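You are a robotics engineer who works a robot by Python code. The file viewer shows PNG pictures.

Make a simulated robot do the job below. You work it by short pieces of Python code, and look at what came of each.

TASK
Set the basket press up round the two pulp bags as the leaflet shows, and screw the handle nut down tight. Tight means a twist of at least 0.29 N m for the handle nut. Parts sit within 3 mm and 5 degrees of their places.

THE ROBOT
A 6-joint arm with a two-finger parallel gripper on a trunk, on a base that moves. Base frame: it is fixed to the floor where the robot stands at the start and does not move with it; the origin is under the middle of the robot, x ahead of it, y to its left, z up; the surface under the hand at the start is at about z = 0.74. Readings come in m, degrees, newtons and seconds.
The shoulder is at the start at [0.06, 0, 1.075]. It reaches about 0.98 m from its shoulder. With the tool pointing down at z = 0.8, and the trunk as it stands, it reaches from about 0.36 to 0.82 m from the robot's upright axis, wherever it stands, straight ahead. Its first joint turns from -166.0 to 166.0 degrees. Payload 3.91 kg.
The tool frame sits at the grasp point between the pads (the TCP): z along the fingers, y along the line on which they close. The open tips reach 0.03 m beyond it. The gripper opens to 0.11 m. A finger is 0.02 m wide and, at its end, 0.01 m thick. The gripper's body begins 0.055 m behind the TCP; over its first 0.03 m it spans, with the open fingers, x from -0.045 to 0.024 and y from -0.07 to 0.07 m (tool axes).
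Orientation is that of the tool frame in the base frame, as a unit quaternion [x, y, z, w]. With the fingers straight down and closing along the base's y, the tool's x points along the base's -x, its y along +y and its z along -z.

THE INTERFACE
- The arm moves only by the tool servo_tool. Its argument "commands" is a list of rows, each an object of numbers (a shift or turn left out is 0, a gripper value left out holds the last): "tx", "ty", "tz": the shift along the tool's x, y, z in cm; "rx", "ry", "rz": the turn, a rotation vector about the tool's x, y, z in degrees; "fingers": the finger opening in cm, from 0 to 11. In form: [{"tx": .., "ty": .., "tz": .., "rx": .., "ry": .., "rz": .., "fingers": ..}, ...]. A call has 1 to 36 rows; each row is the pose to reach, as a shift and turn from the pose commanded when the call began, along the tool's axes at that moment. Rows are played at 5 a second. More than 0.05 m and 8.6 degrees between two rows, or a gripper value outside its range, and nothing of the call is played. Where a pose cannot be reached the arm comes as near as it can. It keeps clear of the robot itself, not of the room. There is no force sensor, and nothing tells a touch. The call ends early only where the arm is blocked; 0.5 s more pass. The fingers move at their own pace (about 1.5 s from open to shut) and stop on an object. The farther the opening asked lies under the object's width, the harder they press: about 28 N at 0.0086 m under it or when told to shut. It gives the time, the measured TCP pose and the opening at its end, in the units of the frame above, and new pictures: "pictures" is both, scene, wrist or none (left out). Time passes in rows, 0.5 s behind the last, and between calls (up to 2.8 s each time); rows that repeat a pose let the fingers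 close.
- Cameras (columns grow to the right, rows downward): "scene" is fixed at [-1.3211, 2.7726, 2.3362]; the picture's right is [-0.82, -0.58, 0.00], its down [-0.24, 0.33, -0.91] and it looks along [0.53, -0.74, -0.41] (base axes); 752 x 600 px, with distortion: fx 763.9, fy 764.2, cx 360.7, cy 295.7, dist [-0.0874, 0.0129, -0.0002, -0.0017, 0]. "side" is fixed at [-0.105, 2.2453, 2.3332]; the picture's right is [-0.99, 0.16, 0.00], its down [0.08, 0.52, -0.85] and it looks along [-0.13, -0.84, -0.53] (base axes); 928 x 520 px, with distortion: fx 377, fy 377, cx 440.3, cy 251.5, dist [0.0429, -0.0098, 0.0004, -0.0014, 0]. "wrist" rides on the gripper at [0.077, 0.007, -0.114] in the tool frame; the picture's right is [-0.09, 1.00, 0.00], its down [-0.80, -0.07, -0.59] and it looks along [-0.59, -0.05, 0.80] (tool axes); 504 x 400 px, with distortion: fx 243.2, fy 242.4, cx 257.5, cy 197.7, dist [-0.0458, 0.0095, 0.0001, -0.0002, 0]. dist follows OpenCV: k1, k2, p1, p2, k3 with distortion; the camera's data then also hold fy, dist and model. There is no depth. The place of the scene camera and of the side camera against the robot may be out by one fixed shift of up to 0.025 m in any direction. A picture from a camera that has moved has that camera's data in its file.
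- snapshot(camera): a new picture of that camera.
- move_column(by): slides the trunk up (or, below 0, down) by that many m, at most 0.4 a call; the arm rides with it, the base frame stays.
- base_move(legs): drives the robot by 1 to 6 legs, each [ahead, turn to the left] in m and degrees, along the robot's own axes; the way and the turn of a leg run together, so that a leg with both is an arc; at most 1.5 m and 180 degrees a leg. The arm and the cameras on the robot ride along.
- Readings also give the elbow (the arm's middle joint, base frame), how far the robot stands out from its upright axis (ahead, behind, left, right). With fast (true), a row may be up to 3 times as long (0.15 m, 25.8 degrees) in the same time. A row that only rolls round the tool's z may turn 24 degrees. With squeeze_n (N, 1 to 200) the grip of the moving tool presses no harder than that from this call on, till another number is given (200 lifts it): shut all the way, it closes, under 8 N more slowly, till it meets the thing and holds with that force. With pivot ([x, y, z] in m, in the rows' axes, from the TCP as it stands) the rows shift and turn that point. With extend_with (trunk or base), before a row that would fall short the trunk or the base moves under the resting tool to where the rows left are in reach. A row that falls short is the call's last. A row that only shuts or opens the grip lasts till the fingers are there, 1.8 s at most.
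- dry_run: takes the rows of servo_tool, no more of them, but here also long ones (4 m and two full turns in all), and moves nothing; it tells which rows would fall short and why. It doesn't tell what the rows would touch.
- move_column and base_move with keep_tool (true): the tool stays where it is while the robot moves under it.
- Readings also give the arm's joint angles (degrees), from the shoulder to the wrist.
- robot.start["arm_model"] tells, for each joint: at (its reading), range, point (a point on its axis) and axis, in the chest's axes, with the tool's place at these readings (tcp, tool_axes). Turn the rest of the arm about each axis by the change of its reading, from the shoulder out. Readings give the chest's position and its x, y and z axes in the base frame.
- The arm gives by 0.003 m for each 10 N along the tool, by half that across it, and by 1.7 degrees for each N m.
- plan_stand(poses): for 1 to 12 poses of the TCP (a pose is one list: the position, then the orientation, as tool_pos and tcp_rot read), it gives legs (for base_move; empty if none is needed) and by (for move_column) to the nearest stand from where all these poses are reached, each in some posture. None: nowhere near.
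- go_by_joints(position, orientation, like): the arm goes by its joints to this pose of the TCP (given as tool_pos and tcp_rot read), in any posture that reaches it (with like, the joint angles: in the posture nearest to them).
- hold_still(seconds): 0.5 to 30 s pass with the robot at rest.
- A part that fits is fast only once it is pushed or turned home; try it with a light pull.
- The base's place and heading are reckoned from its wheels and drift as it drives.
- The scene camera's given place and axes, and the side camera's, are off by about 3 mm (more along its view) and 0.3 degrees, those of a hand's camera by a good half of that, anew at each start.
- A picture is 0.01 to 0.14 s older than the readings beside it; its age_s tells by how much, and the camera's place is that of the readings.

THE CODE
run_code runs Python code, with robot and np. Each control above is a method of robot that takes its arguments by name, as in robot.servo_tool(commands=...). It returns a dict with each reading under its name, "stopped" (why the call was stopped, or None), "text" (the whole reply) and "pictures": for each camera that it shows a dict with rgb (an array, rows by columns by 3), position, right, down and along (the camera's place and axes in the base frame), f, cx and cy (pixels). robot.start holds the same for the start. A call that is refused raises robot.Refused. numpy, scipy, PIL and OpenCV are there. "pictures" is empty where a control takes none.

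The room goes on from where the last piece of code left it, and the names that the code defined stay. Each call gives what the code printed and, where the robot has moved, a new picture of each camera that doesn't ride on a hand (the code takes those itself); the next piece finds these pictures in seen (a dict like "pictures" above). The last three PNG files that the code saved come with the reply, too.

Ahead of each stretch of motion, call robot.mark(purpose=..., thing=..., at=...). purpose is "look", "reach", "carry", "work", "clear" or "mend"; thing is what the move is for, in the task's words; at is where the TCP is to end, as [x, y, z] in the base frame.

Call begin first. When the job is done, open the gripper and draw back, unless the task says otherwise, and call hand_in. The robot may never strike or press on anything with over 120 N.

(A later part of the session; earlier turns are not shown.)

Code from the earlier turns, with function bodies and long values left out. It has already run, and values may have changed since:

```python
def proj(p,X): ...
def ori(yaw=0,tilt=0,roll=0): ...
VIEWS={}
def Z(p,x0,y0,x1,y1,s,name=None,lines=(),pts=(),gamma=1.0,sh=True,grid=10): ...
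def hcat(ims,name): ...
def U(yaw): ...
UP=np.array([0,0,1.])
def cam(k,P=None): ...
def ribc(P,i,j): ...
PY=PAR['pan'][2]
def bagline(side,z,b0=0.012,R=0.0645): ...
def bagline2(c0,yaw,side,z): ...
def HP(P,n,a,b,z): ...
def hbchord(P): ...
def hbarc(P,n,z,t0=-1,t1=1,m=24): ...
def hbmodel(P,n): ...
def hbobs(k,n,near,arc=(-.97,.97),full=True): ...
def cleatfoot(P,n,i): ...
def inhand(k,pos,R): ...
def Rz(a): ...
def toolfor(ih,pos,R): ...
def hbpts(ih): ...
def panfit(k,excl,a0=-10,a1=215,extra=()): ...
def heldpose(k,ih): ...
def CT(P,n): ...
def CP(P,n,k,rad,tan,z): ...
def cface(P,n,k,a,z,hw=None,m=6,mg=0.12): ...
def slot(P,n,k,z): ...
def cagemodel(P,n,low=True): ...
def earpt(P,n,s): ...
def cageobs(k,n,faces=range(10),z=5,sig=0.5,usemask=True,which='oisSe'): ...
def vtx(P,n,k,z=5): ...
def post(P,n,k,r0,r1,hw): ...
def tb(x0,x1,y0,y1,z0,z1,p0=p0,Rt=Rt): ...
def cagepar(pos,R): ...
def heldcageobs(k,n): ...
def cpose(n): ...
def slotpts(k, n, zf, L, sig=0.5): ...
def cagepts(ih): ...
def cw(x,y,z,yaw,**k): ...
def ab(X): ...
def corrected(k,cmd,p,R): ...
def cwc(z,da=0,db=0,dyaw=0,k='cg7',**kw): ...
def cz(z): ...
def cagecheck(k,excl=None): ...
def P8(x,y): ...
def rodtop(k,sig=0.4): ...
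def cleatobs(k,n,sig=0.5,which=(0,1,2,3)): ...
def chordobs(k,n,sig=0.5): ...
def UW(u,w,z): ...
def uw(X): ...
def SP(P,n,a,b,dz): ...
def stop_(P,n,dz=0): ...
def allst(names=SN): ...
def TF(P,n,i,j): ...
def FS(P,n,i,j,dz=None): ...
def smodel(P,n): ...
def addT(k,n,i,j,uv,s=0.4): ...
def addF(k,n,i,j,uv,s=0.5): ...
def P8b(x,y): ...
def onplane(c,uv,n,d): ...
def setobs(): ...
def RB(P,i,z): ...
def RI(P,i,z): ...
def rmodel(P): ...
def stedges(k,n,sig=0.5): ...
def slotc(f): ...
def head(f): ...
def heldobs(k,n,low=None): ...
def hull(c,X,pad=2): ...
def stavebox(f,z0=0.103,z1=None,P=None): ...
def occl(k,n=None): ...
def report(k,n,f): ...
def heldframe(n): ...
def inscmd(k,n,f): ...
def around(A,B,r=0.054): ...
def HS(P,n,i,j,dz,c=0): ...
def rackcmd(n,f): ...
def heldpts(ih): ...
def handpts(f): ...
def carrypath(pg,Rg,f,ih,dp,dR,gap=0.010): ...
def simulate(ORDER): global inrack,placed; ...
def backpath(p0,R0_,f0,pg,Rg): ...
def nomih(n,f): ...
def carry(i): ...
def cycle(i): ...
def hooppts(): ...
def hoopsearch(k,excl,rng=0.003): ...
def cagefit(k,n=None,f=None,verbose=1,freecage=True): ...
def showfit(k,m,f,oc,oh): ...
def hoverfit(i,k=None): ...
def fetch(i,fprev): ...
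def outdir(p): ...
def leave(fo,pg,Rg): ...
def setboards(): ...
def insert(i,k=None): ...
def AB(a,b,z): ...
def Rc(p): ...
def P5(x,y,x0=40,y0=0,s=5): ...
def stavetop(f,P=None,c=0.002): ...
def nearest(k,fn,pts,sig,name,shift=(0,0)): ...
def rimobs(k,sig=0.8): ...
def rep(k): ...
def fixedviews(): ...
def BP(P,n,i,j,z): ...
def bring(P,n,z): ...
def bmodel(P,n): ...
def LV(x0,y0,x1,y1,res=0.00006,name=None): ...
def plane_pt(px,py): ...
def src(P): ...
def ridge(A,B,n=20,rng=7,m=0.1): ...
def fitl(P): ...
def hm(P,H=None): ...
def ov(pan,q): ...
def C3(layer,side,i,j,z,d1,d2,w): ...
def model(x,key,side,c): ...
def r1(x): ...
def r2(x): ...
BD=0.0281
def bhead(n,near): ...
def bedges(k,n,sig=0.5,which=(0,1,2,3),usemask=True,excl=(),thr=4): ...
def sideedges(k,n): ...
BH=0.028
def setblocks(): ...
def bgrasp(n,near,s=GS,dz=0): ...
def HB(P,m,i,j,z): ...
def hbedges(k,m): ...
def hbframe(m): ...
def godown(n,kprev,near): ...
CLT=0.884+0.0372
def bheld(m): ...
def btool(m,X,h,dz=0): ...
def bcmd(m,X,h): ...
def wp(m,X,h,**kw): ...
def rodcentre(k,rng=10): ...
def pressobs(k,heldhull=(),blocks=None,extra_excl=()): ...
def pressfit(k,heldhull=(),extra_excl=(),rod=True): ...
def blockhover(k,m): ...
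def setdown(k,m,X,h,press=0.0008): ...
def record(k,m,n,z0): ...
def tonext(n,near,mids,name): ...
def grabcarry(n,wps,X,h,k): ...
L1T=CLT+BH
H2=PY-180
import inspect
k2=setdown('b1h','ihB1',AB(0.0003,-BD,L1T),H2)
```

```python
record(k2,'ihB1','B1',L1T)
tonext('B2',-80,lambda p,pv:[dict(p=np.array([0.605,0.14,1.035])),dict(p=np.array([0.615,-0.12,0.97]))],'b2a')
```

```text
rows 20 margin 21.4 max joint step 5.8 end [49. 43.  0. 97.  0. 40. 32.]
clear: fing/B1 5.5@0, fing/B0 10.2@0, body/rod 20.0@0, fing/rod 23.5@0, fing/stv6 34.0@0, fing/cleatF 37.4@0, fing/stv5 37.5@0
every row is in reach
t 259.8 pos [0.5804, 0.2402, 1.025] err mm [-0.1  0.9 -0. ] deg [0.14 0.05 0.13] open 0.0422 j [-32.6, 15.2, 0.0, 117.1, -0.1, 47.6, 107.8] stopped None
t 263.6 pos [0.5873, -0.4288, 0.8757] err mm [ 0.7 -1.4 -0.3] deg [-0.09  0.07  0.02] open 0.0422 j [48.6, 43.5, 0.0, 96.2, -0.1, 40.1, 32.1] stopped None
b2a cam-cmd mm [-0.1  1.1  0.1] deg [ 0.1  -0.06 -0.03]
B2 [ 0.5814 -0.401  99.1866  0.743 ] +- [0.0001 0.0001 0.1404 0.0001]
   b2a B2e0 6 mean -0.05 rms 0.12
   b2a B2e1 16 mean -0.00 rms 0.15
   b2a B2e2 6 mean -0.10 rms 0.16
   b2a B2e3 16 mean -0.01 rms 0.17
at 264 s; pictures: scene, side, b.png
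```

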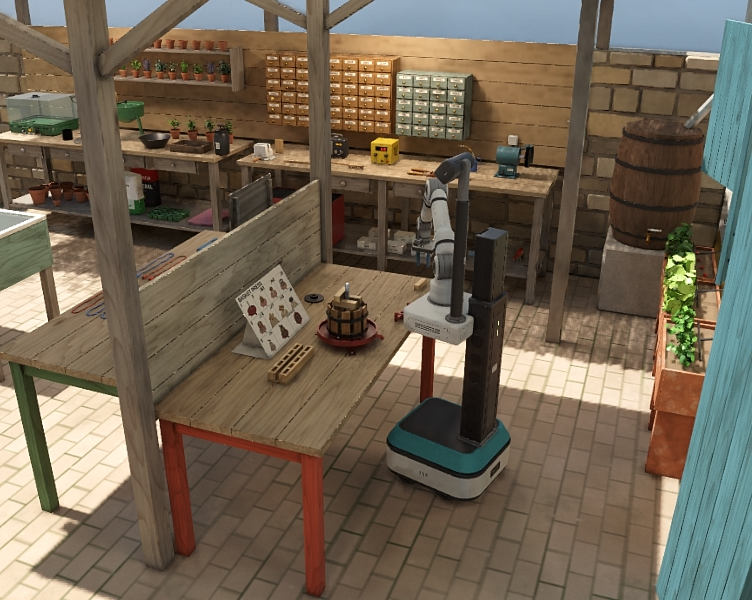

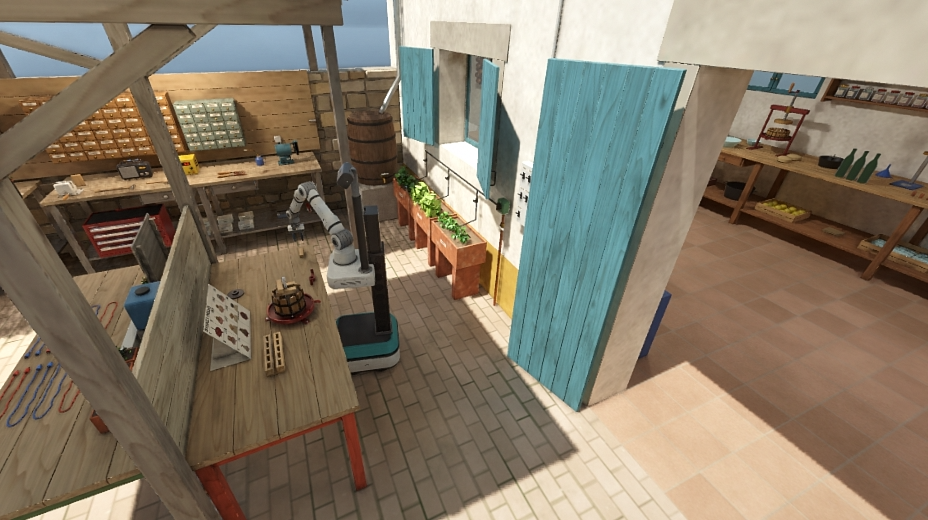

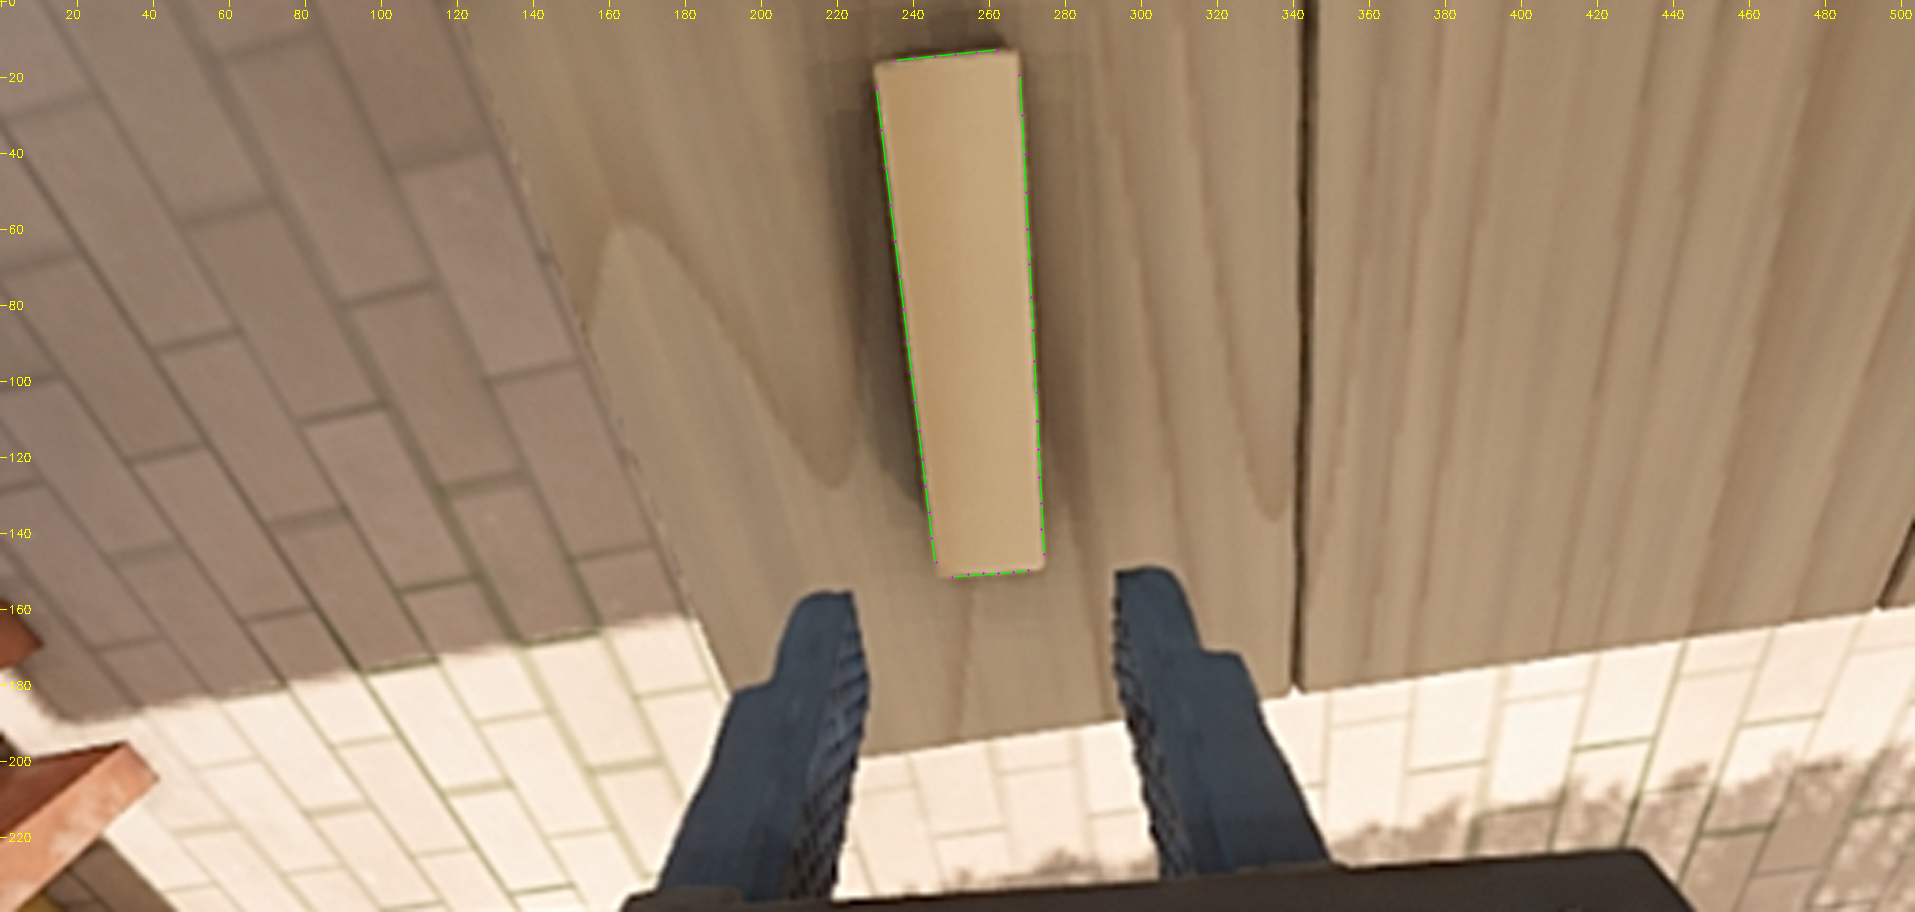

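```python
x=godown('B2','b2a',-80)
```

```text
rows 5 margin 51.1 max joint step 3.8 end [50. 55.  0. 92.  0. 33. 31.]
clear: fing/B2 6.8@4, fing/table 8.6@4
t 264.9 pos [0.5891, -0.4447, 0.7757] err mm [ 1.2 -2.3 -0.4] deg [-0.24  0.07  0.14] open 0.0422 j [49.5, 55.4, 0.0, 91.7, -0.2, 32.7, 31.3] stopped None
b2b cam-cmd mm [0.7 0.1 1.2] deg [-0.09 -0.03  0.14]
v_b2b [-0.0003  0.0002 -0.0003 -0.0003 -0.0001  0.0005] +- [0.0004 0.0004 0.0004 0.0024 0.0025 0.0023]
B2 [ 0.5814 -0.4011 99.0879  0.743 ] +- [0.0004 0.0004 0.1614 0.0001]
   b2b B2e1 13 mean -0.10 rms 0.46
   b2b B2e2 6 mean 0.01 rms 0.15
   b2b B2e3 12 mean -0.08 rms 0.41
top middle in hand [42.4 -0.   4.9] [-0.02  0.13  0.23] true-cmd [ 0.5 -0.5 -0.1]
at 265 s; pictures: scene, side, a.png
```

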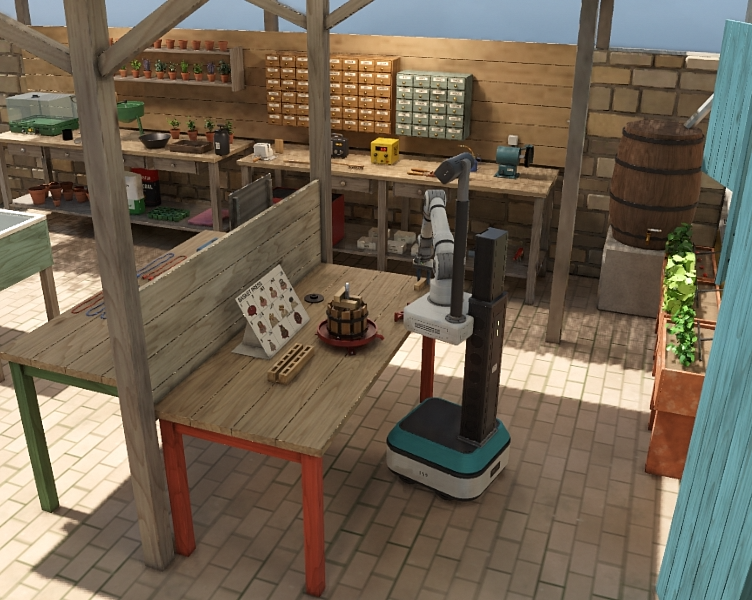

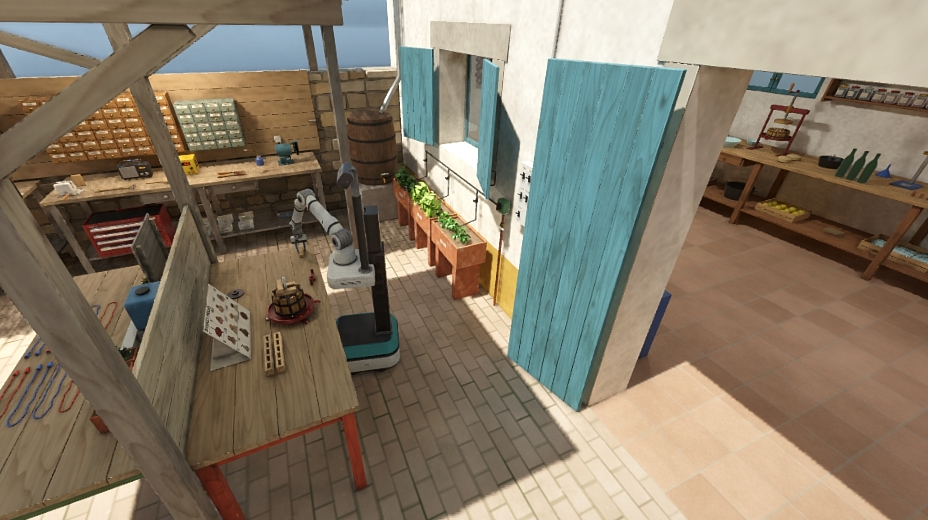

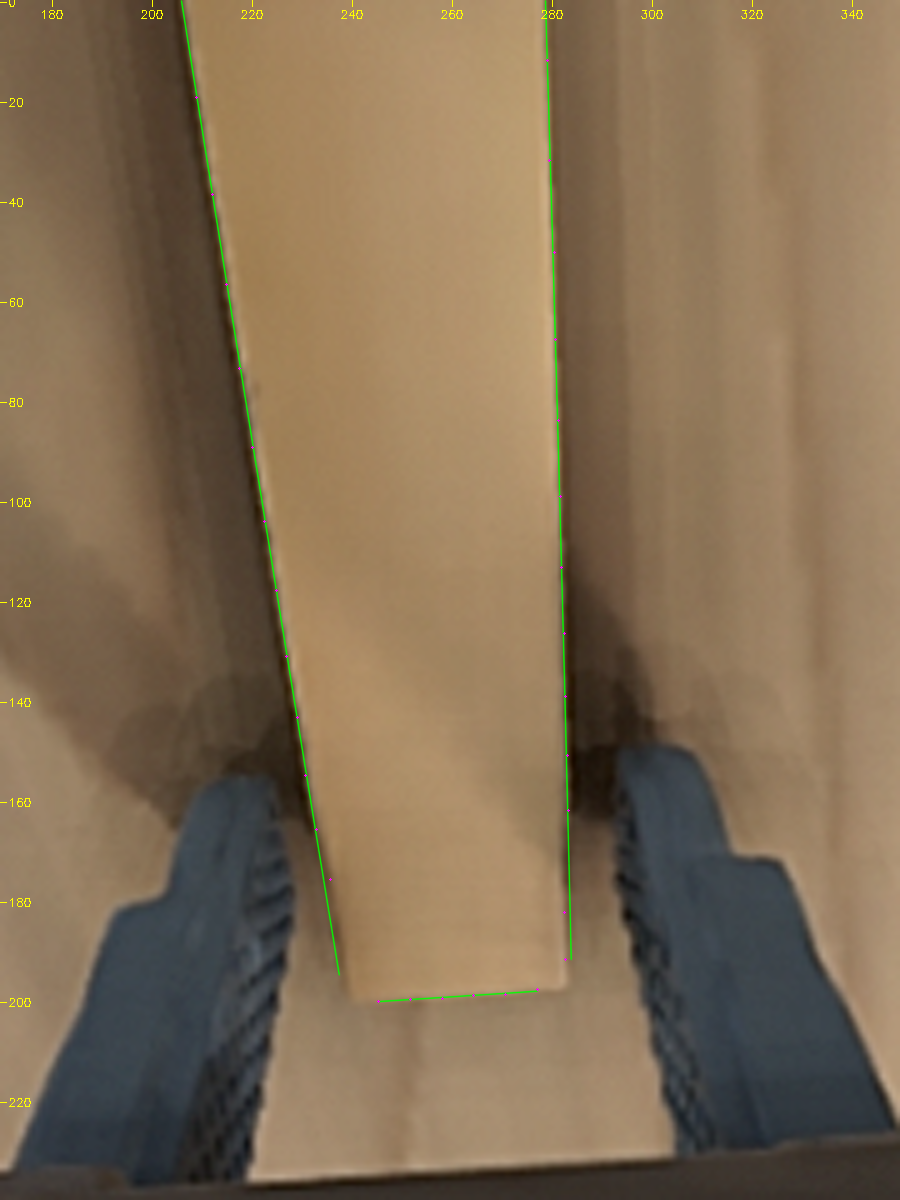

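```python
print(AB(-0.27,0.03,0.965),AB(-0.13,0.045,0.978))
grabcarry('B2',lambda p0,m:[dict(p=p0+0.13*UP+np.array([0.005,0.06,0])),wp(m,AB(-0.27,0.035,0.965),H2),wp(m,AB(-0.13,0.045,0.978),H2),wp(m,AB(-0.02,0.039,0.975),H2,v=0.034),wp(m,AB(-0.002,0.033,0.966),H2,v=0.016),wp(m,AB(0,0.0305,L1T+0.008),H2,v=0.01)],AB(0,BD,L1T),H2,'b2h')
```

```text
[0.5759 0.0325 0.965 ] [0.5261 0.1642 0.978 ]
rows 23 margin 13.7 max joint step 7.0 end [-40.  14.   0. 126.  -0.  40. 115.]
clear: held/rod 7.2@22, held/B0 8.8@22, held/B3 9.2@22, fing/B0 17.3@22, fing/B1 21.6@22, fing/rod 22.3@22, body/rod 26.4@22, held/B1 30.2@22, held/stv1 32.7@22, held/stv3 33.1@22, held/stv0 33.2@22, held/stv4 34.4@22, held/cleatN 36.0@22
every row is in reach
t 265.7 pos [0.5883, -0.4442, 0.7757] err mm [ 0.4 -1.8 -0.4] deg [-0.23 -0.09  0.3 ] open 0.0269 j [49.6, 55.2, 0.0, 91.9, -0.2, 32.6, 31.2] stopped None
t 270.8 pos [0.5178, 0.2532, 0.9888] err mm [-0.1 -1.  -1.7] deg [-0.03 -0.24  0.03] open 0.0269 j [-39.5, 13.8, 0.0, 126.3, -0.6, 39.8, 115.4] stopped None
b2h cam-cmd mm [-0.   1.2 -0.8] deg [ 0.04 -0.31  0.02]
ihB2 [0.0427 0.0002 0.0054 0.2122 0.0132 0.4568] +- [0.0003 0.     0.0003 0.2731 0.2962 0.1356]
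   T:b2h l1 18 mean -0.06 rms 0.38
   T:b2h l-1 18 mean 0.04 rms 0.15
   T:b2h end 8 mean 0.08 rms 0.51
cage [  0.4  -0.2 785.2] 104.77 hN [ -0.2   1.2 884. ] 194.5 hF [  0.1  -0.1 884. ] 15.0
tool [-41.2  29.7 990.1] true-cmd [ 0.6 -0.3 -0.4] [ 0.12 -0.34 -0.05] y axis heading 14.55 y up 0.006
B3 [ 27.9  -1.2 920.2] -0.13
B0 [-29.5  -0.6 920.7] 0.51
B1 [  0.5 -28.4 948.9] -0.08
held block foot [  1.5  29.4 956.6] turn -0.51 pitch -0.07
at 271 s; pictures: scene, side, a.png
```

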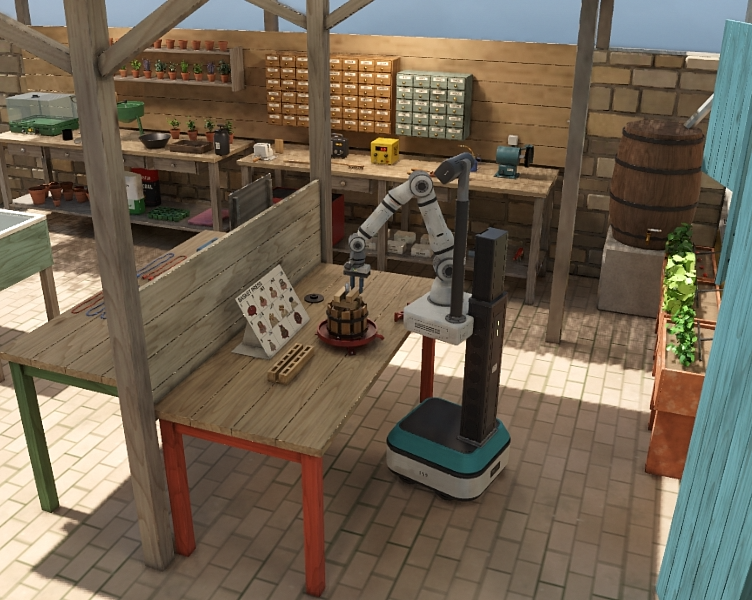

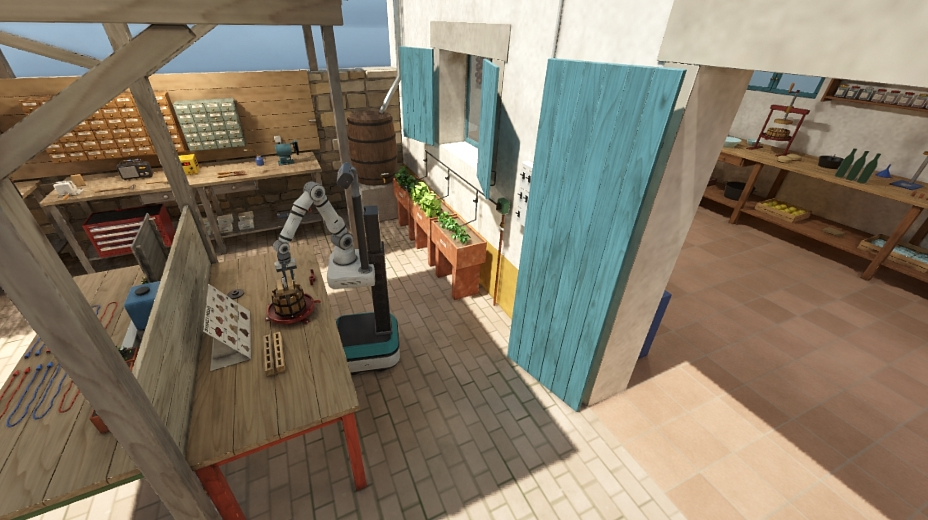

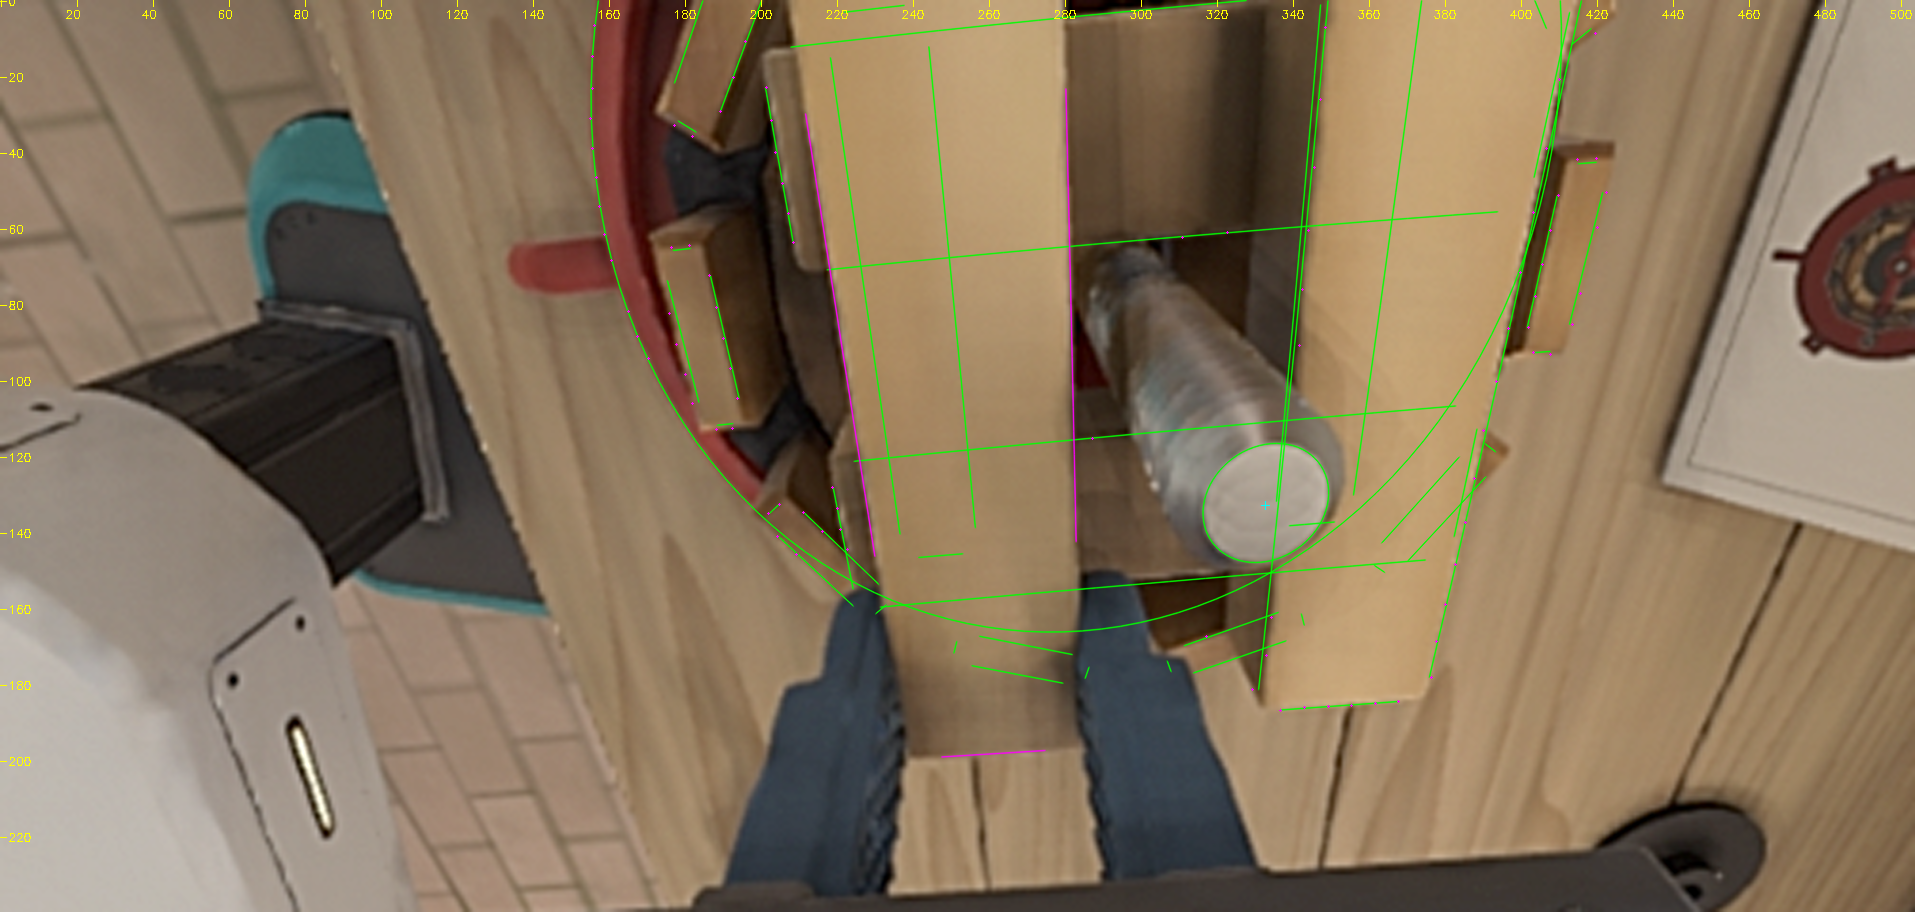

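```python
k2=setdown('b2h','ihB2',AB(-0.0002,BD,L1T),H2)
```

```text
t 271.7 pos [0.5208, 0.2521, 0.9811] err mm [ 0.7 -1.  -1.3] deg [ 0.02 -0.47  0.17] open 0.0269 j [-39.1, 14.9, 0.0, 126.6, -0.6, 38.5, 114.4] stopped None
b2d cam-cmd mm [-0.9  0.4 -1.2] deg [ 0.2  -0.56  0.01]
ihB2 [0.0427 0.0002 0.0054 0.2801 0.0302 0.4626] +- [0.0002 0.     0.0002 0.3305 0.296  0.1286]
   T:b2d l1 18 mean 0.01 rms 0.27
   T:b2d l-1 18 mean -0.01 rms 0.13
   T:b2d end 7 mean -0.01 rms 0.10
cage [  0.3  -0.  785.3] 104.86 hN [ -0.2   1.2 884. ] 194.5 hF [  0.1  -0.1 884. ] 15.0
tool [-43.2  28.1 981.6] true-cmd [ 0.6 -0.7 -0.7] [ 0.22 -0.58  0.01] y axis heading 15.11 y up 0.0048
B3 [ 27.9  -1.2 920.2] -0.23
B0 [-29.9  -0.6 920.7] 0.53
B1 [  0.2 -28.6 948.5] -0.02
held block foot [ -0.5  28.1 948.1] turn 0.05 pitch -0.1
at 272 s; pictures: scene, side, a.png
```

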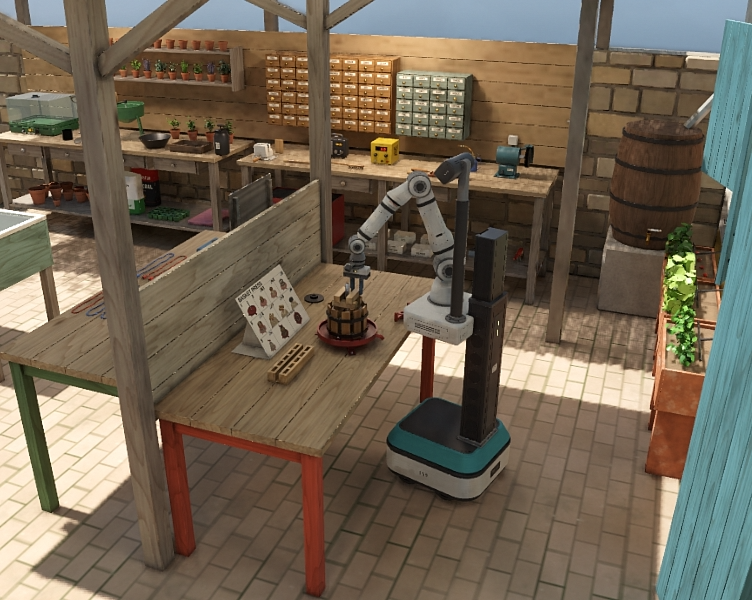

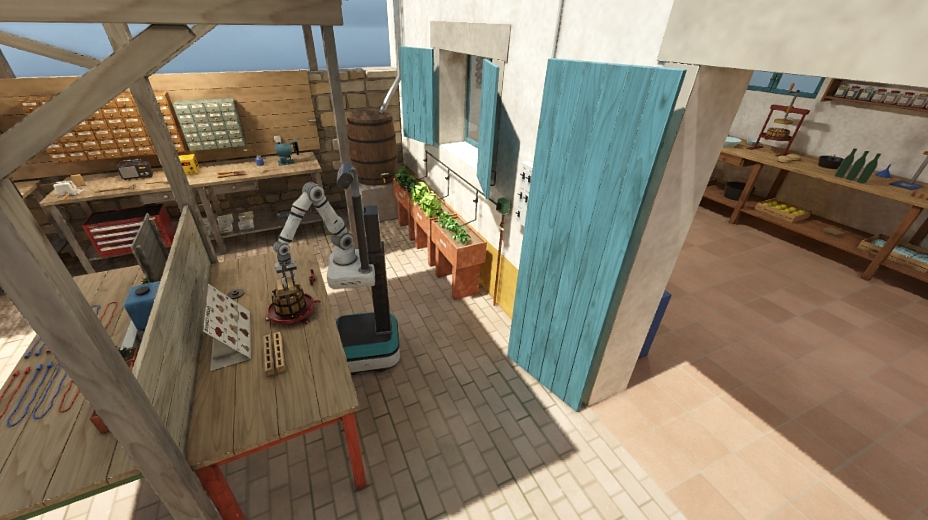

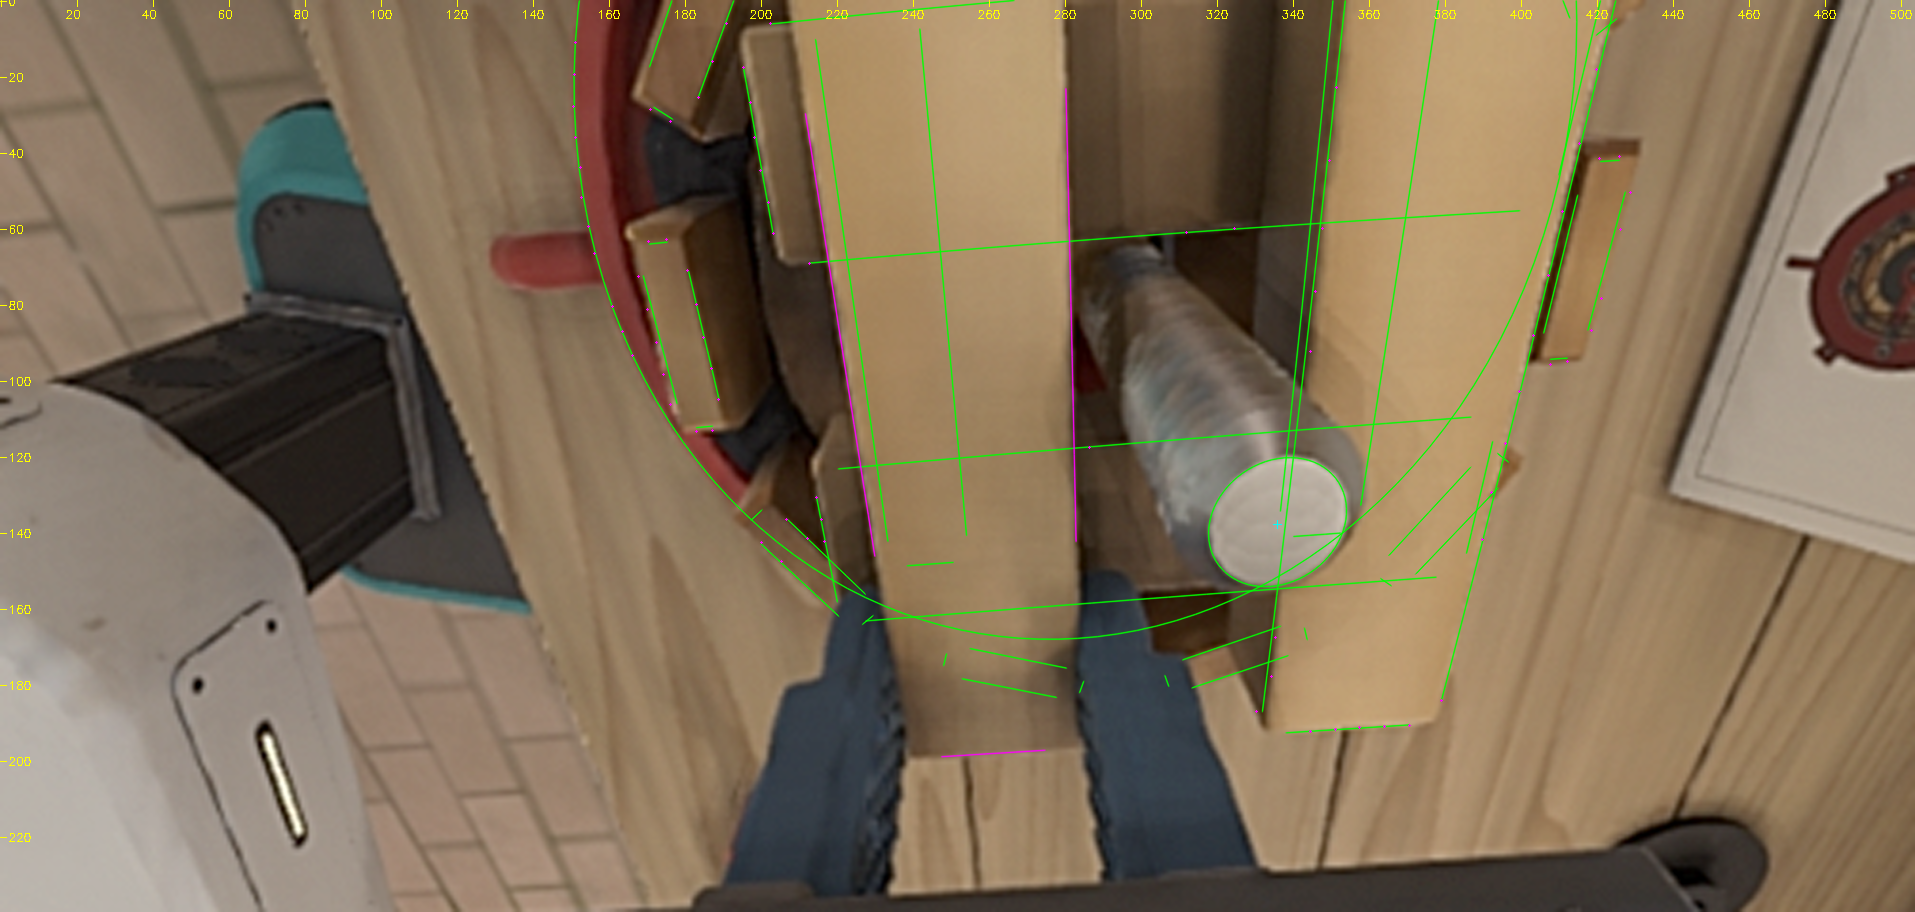

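```python
record(k2,'ihB2','B2',0.9485)
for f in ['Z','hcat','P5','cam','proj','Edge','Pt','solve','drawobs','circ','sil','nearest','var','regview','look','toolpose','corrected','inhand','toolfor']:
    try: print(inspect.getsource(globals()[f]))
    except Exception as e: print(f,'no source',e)
```

```text
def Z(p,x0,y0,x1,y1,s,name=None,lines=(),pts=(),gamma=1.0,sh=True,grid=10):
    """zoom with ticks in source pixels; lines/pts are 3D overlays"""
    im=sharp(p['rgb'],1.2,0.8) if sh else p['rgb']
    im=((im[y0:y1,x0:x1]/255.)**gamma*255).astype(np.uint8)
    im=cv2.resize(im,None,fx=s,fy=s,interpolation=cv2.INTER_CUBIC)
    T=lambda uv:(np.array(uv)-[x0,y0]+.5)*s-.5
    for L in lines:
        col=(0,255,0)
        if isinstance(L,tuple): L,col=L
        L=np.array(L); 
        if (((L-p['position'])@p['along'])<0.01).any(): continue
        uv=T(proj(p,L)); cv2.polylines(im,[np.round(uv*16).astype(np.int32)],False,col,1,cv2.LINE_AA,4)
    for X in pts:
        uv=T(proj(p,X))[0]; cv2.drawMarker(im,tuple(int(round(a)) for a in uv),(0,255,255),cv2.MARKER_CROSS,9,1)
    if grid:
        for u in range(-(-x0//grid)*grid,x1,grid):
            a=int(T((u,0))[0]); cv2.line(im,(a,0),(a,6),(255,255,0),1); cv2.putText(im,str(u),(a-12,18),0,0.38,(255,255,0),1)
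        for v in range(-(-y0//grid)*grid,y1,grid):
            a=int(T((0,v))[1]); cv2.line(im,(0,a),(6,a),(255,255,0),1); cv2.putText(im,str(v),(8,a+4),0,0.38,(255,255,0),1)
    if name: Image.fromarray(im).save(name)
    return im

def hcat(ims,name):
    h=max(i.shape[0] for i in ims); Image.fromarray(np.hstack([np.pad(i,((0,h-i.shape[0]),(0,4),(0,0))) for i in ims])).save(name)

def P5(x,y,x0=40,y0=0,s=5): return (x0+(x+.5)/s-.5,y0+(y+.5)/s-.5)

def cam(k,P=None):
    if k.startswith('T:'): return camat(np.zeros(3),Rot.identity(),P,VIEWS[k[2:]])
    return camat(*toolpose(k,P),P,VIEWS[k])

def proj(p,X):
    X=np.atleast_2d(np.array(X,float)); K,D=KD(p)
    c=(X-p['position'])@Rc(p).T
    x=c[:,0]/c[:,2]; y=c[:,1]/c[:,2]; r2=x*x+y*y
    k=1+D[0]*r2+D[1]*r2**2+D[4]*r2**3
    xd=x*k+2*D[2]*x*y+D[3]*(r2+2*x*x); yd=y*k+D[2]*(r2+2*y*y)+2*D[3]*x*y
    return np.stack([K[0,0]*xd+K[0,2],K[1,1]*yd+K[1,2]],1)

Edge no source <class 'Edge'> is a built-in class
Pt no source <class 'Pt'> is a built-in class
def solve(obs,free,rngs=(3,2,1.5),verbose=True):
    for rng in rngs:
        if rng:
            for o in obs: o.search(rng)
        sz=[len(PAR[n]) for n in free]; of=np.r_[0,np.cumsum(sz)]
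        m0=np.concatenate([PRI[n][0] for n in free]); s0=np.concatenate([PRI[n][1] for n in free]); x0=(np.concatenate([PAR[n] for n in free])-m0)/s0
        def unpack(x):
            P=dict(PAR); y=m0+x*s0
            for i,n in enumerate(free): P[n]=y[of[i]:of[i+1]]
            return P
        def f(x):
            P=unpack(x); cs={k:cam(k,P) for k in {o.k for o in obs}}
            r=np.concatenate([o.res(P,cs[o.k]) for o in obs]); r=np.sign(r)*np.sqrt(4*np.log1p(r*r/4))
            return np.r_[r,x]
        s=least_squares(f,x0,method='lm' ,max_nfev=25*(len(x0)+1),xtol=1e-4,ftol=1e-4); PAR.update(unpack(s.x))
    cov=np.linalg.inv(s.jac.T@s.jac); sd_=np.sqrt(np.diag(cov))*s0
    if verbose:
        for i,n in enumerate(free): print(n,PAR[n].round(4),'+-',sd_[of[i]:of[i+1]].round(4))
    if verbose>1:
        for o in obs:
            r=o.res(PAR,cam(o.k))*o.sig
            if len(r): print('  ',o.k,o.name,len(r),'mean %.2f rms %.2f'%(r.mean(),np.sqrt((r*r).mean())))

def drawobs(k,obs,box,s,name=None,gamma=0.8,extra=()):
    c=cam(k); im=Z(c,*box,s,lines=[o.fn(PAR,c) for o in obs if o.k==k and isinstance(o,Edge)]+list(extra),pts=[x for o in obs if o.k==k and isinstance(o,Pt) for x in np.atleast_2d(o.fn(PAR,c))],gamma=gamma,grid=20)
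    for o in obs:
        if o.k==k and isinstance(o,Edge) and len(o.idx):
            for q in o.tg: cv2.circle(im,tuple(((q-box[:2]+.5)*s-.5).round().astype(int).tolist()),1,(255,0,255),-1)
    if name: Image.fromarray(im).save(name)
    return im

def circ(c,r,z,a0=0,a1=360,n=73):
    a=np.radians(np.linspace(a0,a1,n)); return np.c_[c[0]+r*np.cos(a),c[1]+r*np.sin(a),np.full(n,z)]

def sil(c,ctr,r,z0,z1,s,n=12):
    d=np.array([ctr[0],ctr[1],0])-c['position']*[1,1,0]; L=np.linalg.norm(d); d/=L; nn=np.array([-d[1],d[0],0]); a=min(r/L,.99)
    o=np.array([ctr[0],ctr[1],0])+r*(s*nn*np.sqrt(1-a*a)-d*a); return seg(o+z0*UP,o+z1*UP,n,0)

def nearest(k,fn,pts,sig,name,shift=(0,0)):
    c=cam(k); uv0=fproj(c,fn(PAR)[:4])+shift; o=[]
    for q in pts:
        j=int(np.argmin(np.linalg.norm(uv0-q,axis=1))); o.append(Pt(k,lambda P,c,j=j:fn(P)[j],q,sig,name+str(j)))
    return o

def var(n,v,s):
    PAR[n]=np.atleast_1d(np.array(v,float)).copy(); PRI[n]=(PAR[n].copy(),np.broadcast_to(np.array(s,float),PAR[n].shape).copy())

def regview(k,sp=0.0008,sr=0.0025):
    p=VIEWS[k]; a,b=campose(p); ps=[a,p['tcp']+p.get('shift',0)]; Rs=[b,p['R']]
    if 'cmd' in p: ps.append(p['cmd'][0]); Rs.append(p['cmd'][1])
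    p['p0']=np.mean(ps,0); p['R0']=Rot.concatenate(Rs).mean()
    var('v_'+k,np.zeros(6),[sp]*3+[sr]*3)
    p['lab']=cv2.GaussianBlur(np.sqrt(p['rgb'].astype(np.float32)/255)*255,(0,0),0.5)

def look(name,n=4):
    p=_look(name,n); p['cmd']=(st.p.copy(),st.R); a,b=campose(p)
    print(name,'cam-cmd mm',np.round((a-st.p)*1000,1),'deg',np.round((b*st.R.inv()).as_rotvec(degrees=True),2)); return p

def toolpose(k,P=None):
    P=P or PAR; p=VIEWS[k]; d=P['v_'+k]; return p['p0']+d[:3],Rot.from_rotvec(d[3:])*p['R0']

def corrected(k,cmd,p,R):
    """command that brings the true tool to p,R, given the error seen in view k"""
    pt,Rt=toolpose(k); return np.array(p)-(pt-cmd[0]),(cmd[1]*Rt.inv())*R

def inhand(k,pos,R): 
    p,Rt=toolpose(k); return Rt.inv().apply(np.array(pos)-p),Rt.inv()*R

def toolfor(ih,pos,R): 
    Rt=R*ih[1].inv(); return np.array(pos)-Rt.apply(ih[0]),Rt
at 272 s; pictures: none, as the robot has not moved
```

```python
for nm,X in (('plate',np.array([0.94,0.04,0.755])),('nut',np.array([0.45,-0.04,0.76]))):
    print(nm)
    for k in VIEWS:
        try:
            c=cam(k)
            d=X-np.array(c['position'])
            if d@np.array(c['along'])<0.02: continue
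            uv=np.ravel(proj(c,X))
            if 10<uv[0]<494 and 5<uv[1]<232 and c['rgb'].shape[0]==400: print('  ',k,uv.round(0),'dist %.2f'%np.linalg.norm(d),'elev %.0f'%np.degrees(np.arcsin(-d[2]/np.linalg.norm(d))))
        except Exception as e: print(k,e)
```

```text
plate
   bagB0 [186.  57.] dist 0.38 elev 54
   bagB1 [69. 43.] dist 0.27 elev 46
   hb2a [128. 214.] dist 0.52 elev 18
   cg1 [113. 100.] dist 0.32 elev 57
   cg2 [ 77. 118.] dist 0.27 elev 50
   cg3 [101. 105.] dist 0.30 elev 55
   cg4 [ 76. 120.] dist 0.27 elev 50
   cg5 [ 19. 147.] dist 0.24 elev 45
   cg6 [ 39. 134.] dist 0.26 elev 52
   h4 [ 94. 189.] dist 0.60 elev 40
   h5 [ 28. 197.] dist 0.71 elev 33
nut
   w0 [219.  77.] dist 0.49 elev 77
   hb2a [385. 208.] dist 0.53 elev 17
   h6 [437.  69.] dist 0.49 elev 50
   d6 [481. 109.] dist 0.41 elev 40
   b0a [429. 190.] dist 0.34 elev 42
at 272 s; pictures: none, as the robot has not moved
```

```python
def zoomat(k,X,half,s,gamma=0.6,**kw):
    c=cam(k); uv=np.ravel(proj(c,X)).round().astype(int); H,W=c['rgb'].shape[:2]
    x0=int(np.clip(uv[0]-half,0,W-2*half)); y0=int(np.clip(uv[1]-half,0,H-2*half))
    return Z(c,x0,y0,x0+2*half,y0+2*half,s,gamma=gamma,**kw)
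Xp=np.array([0.94,0.04,0.755]); Xn=np.array([0.45,-0.04,0.765])
hcat([zoomat(k,Xp,54,6) for k in ('bagB0','cg1','cg2')],'a.png')
hcat([zoomat(k,Xp,54,6) for k in ('bagB1','cg5','hb2a')],'b.png')
hcat([zoomat(k,Xn,54,6,0.8) for k in ('b0a','w0','d6')],'c.png')
```

```text
at 272 s; pictures: a.png, b.png, c.png
```

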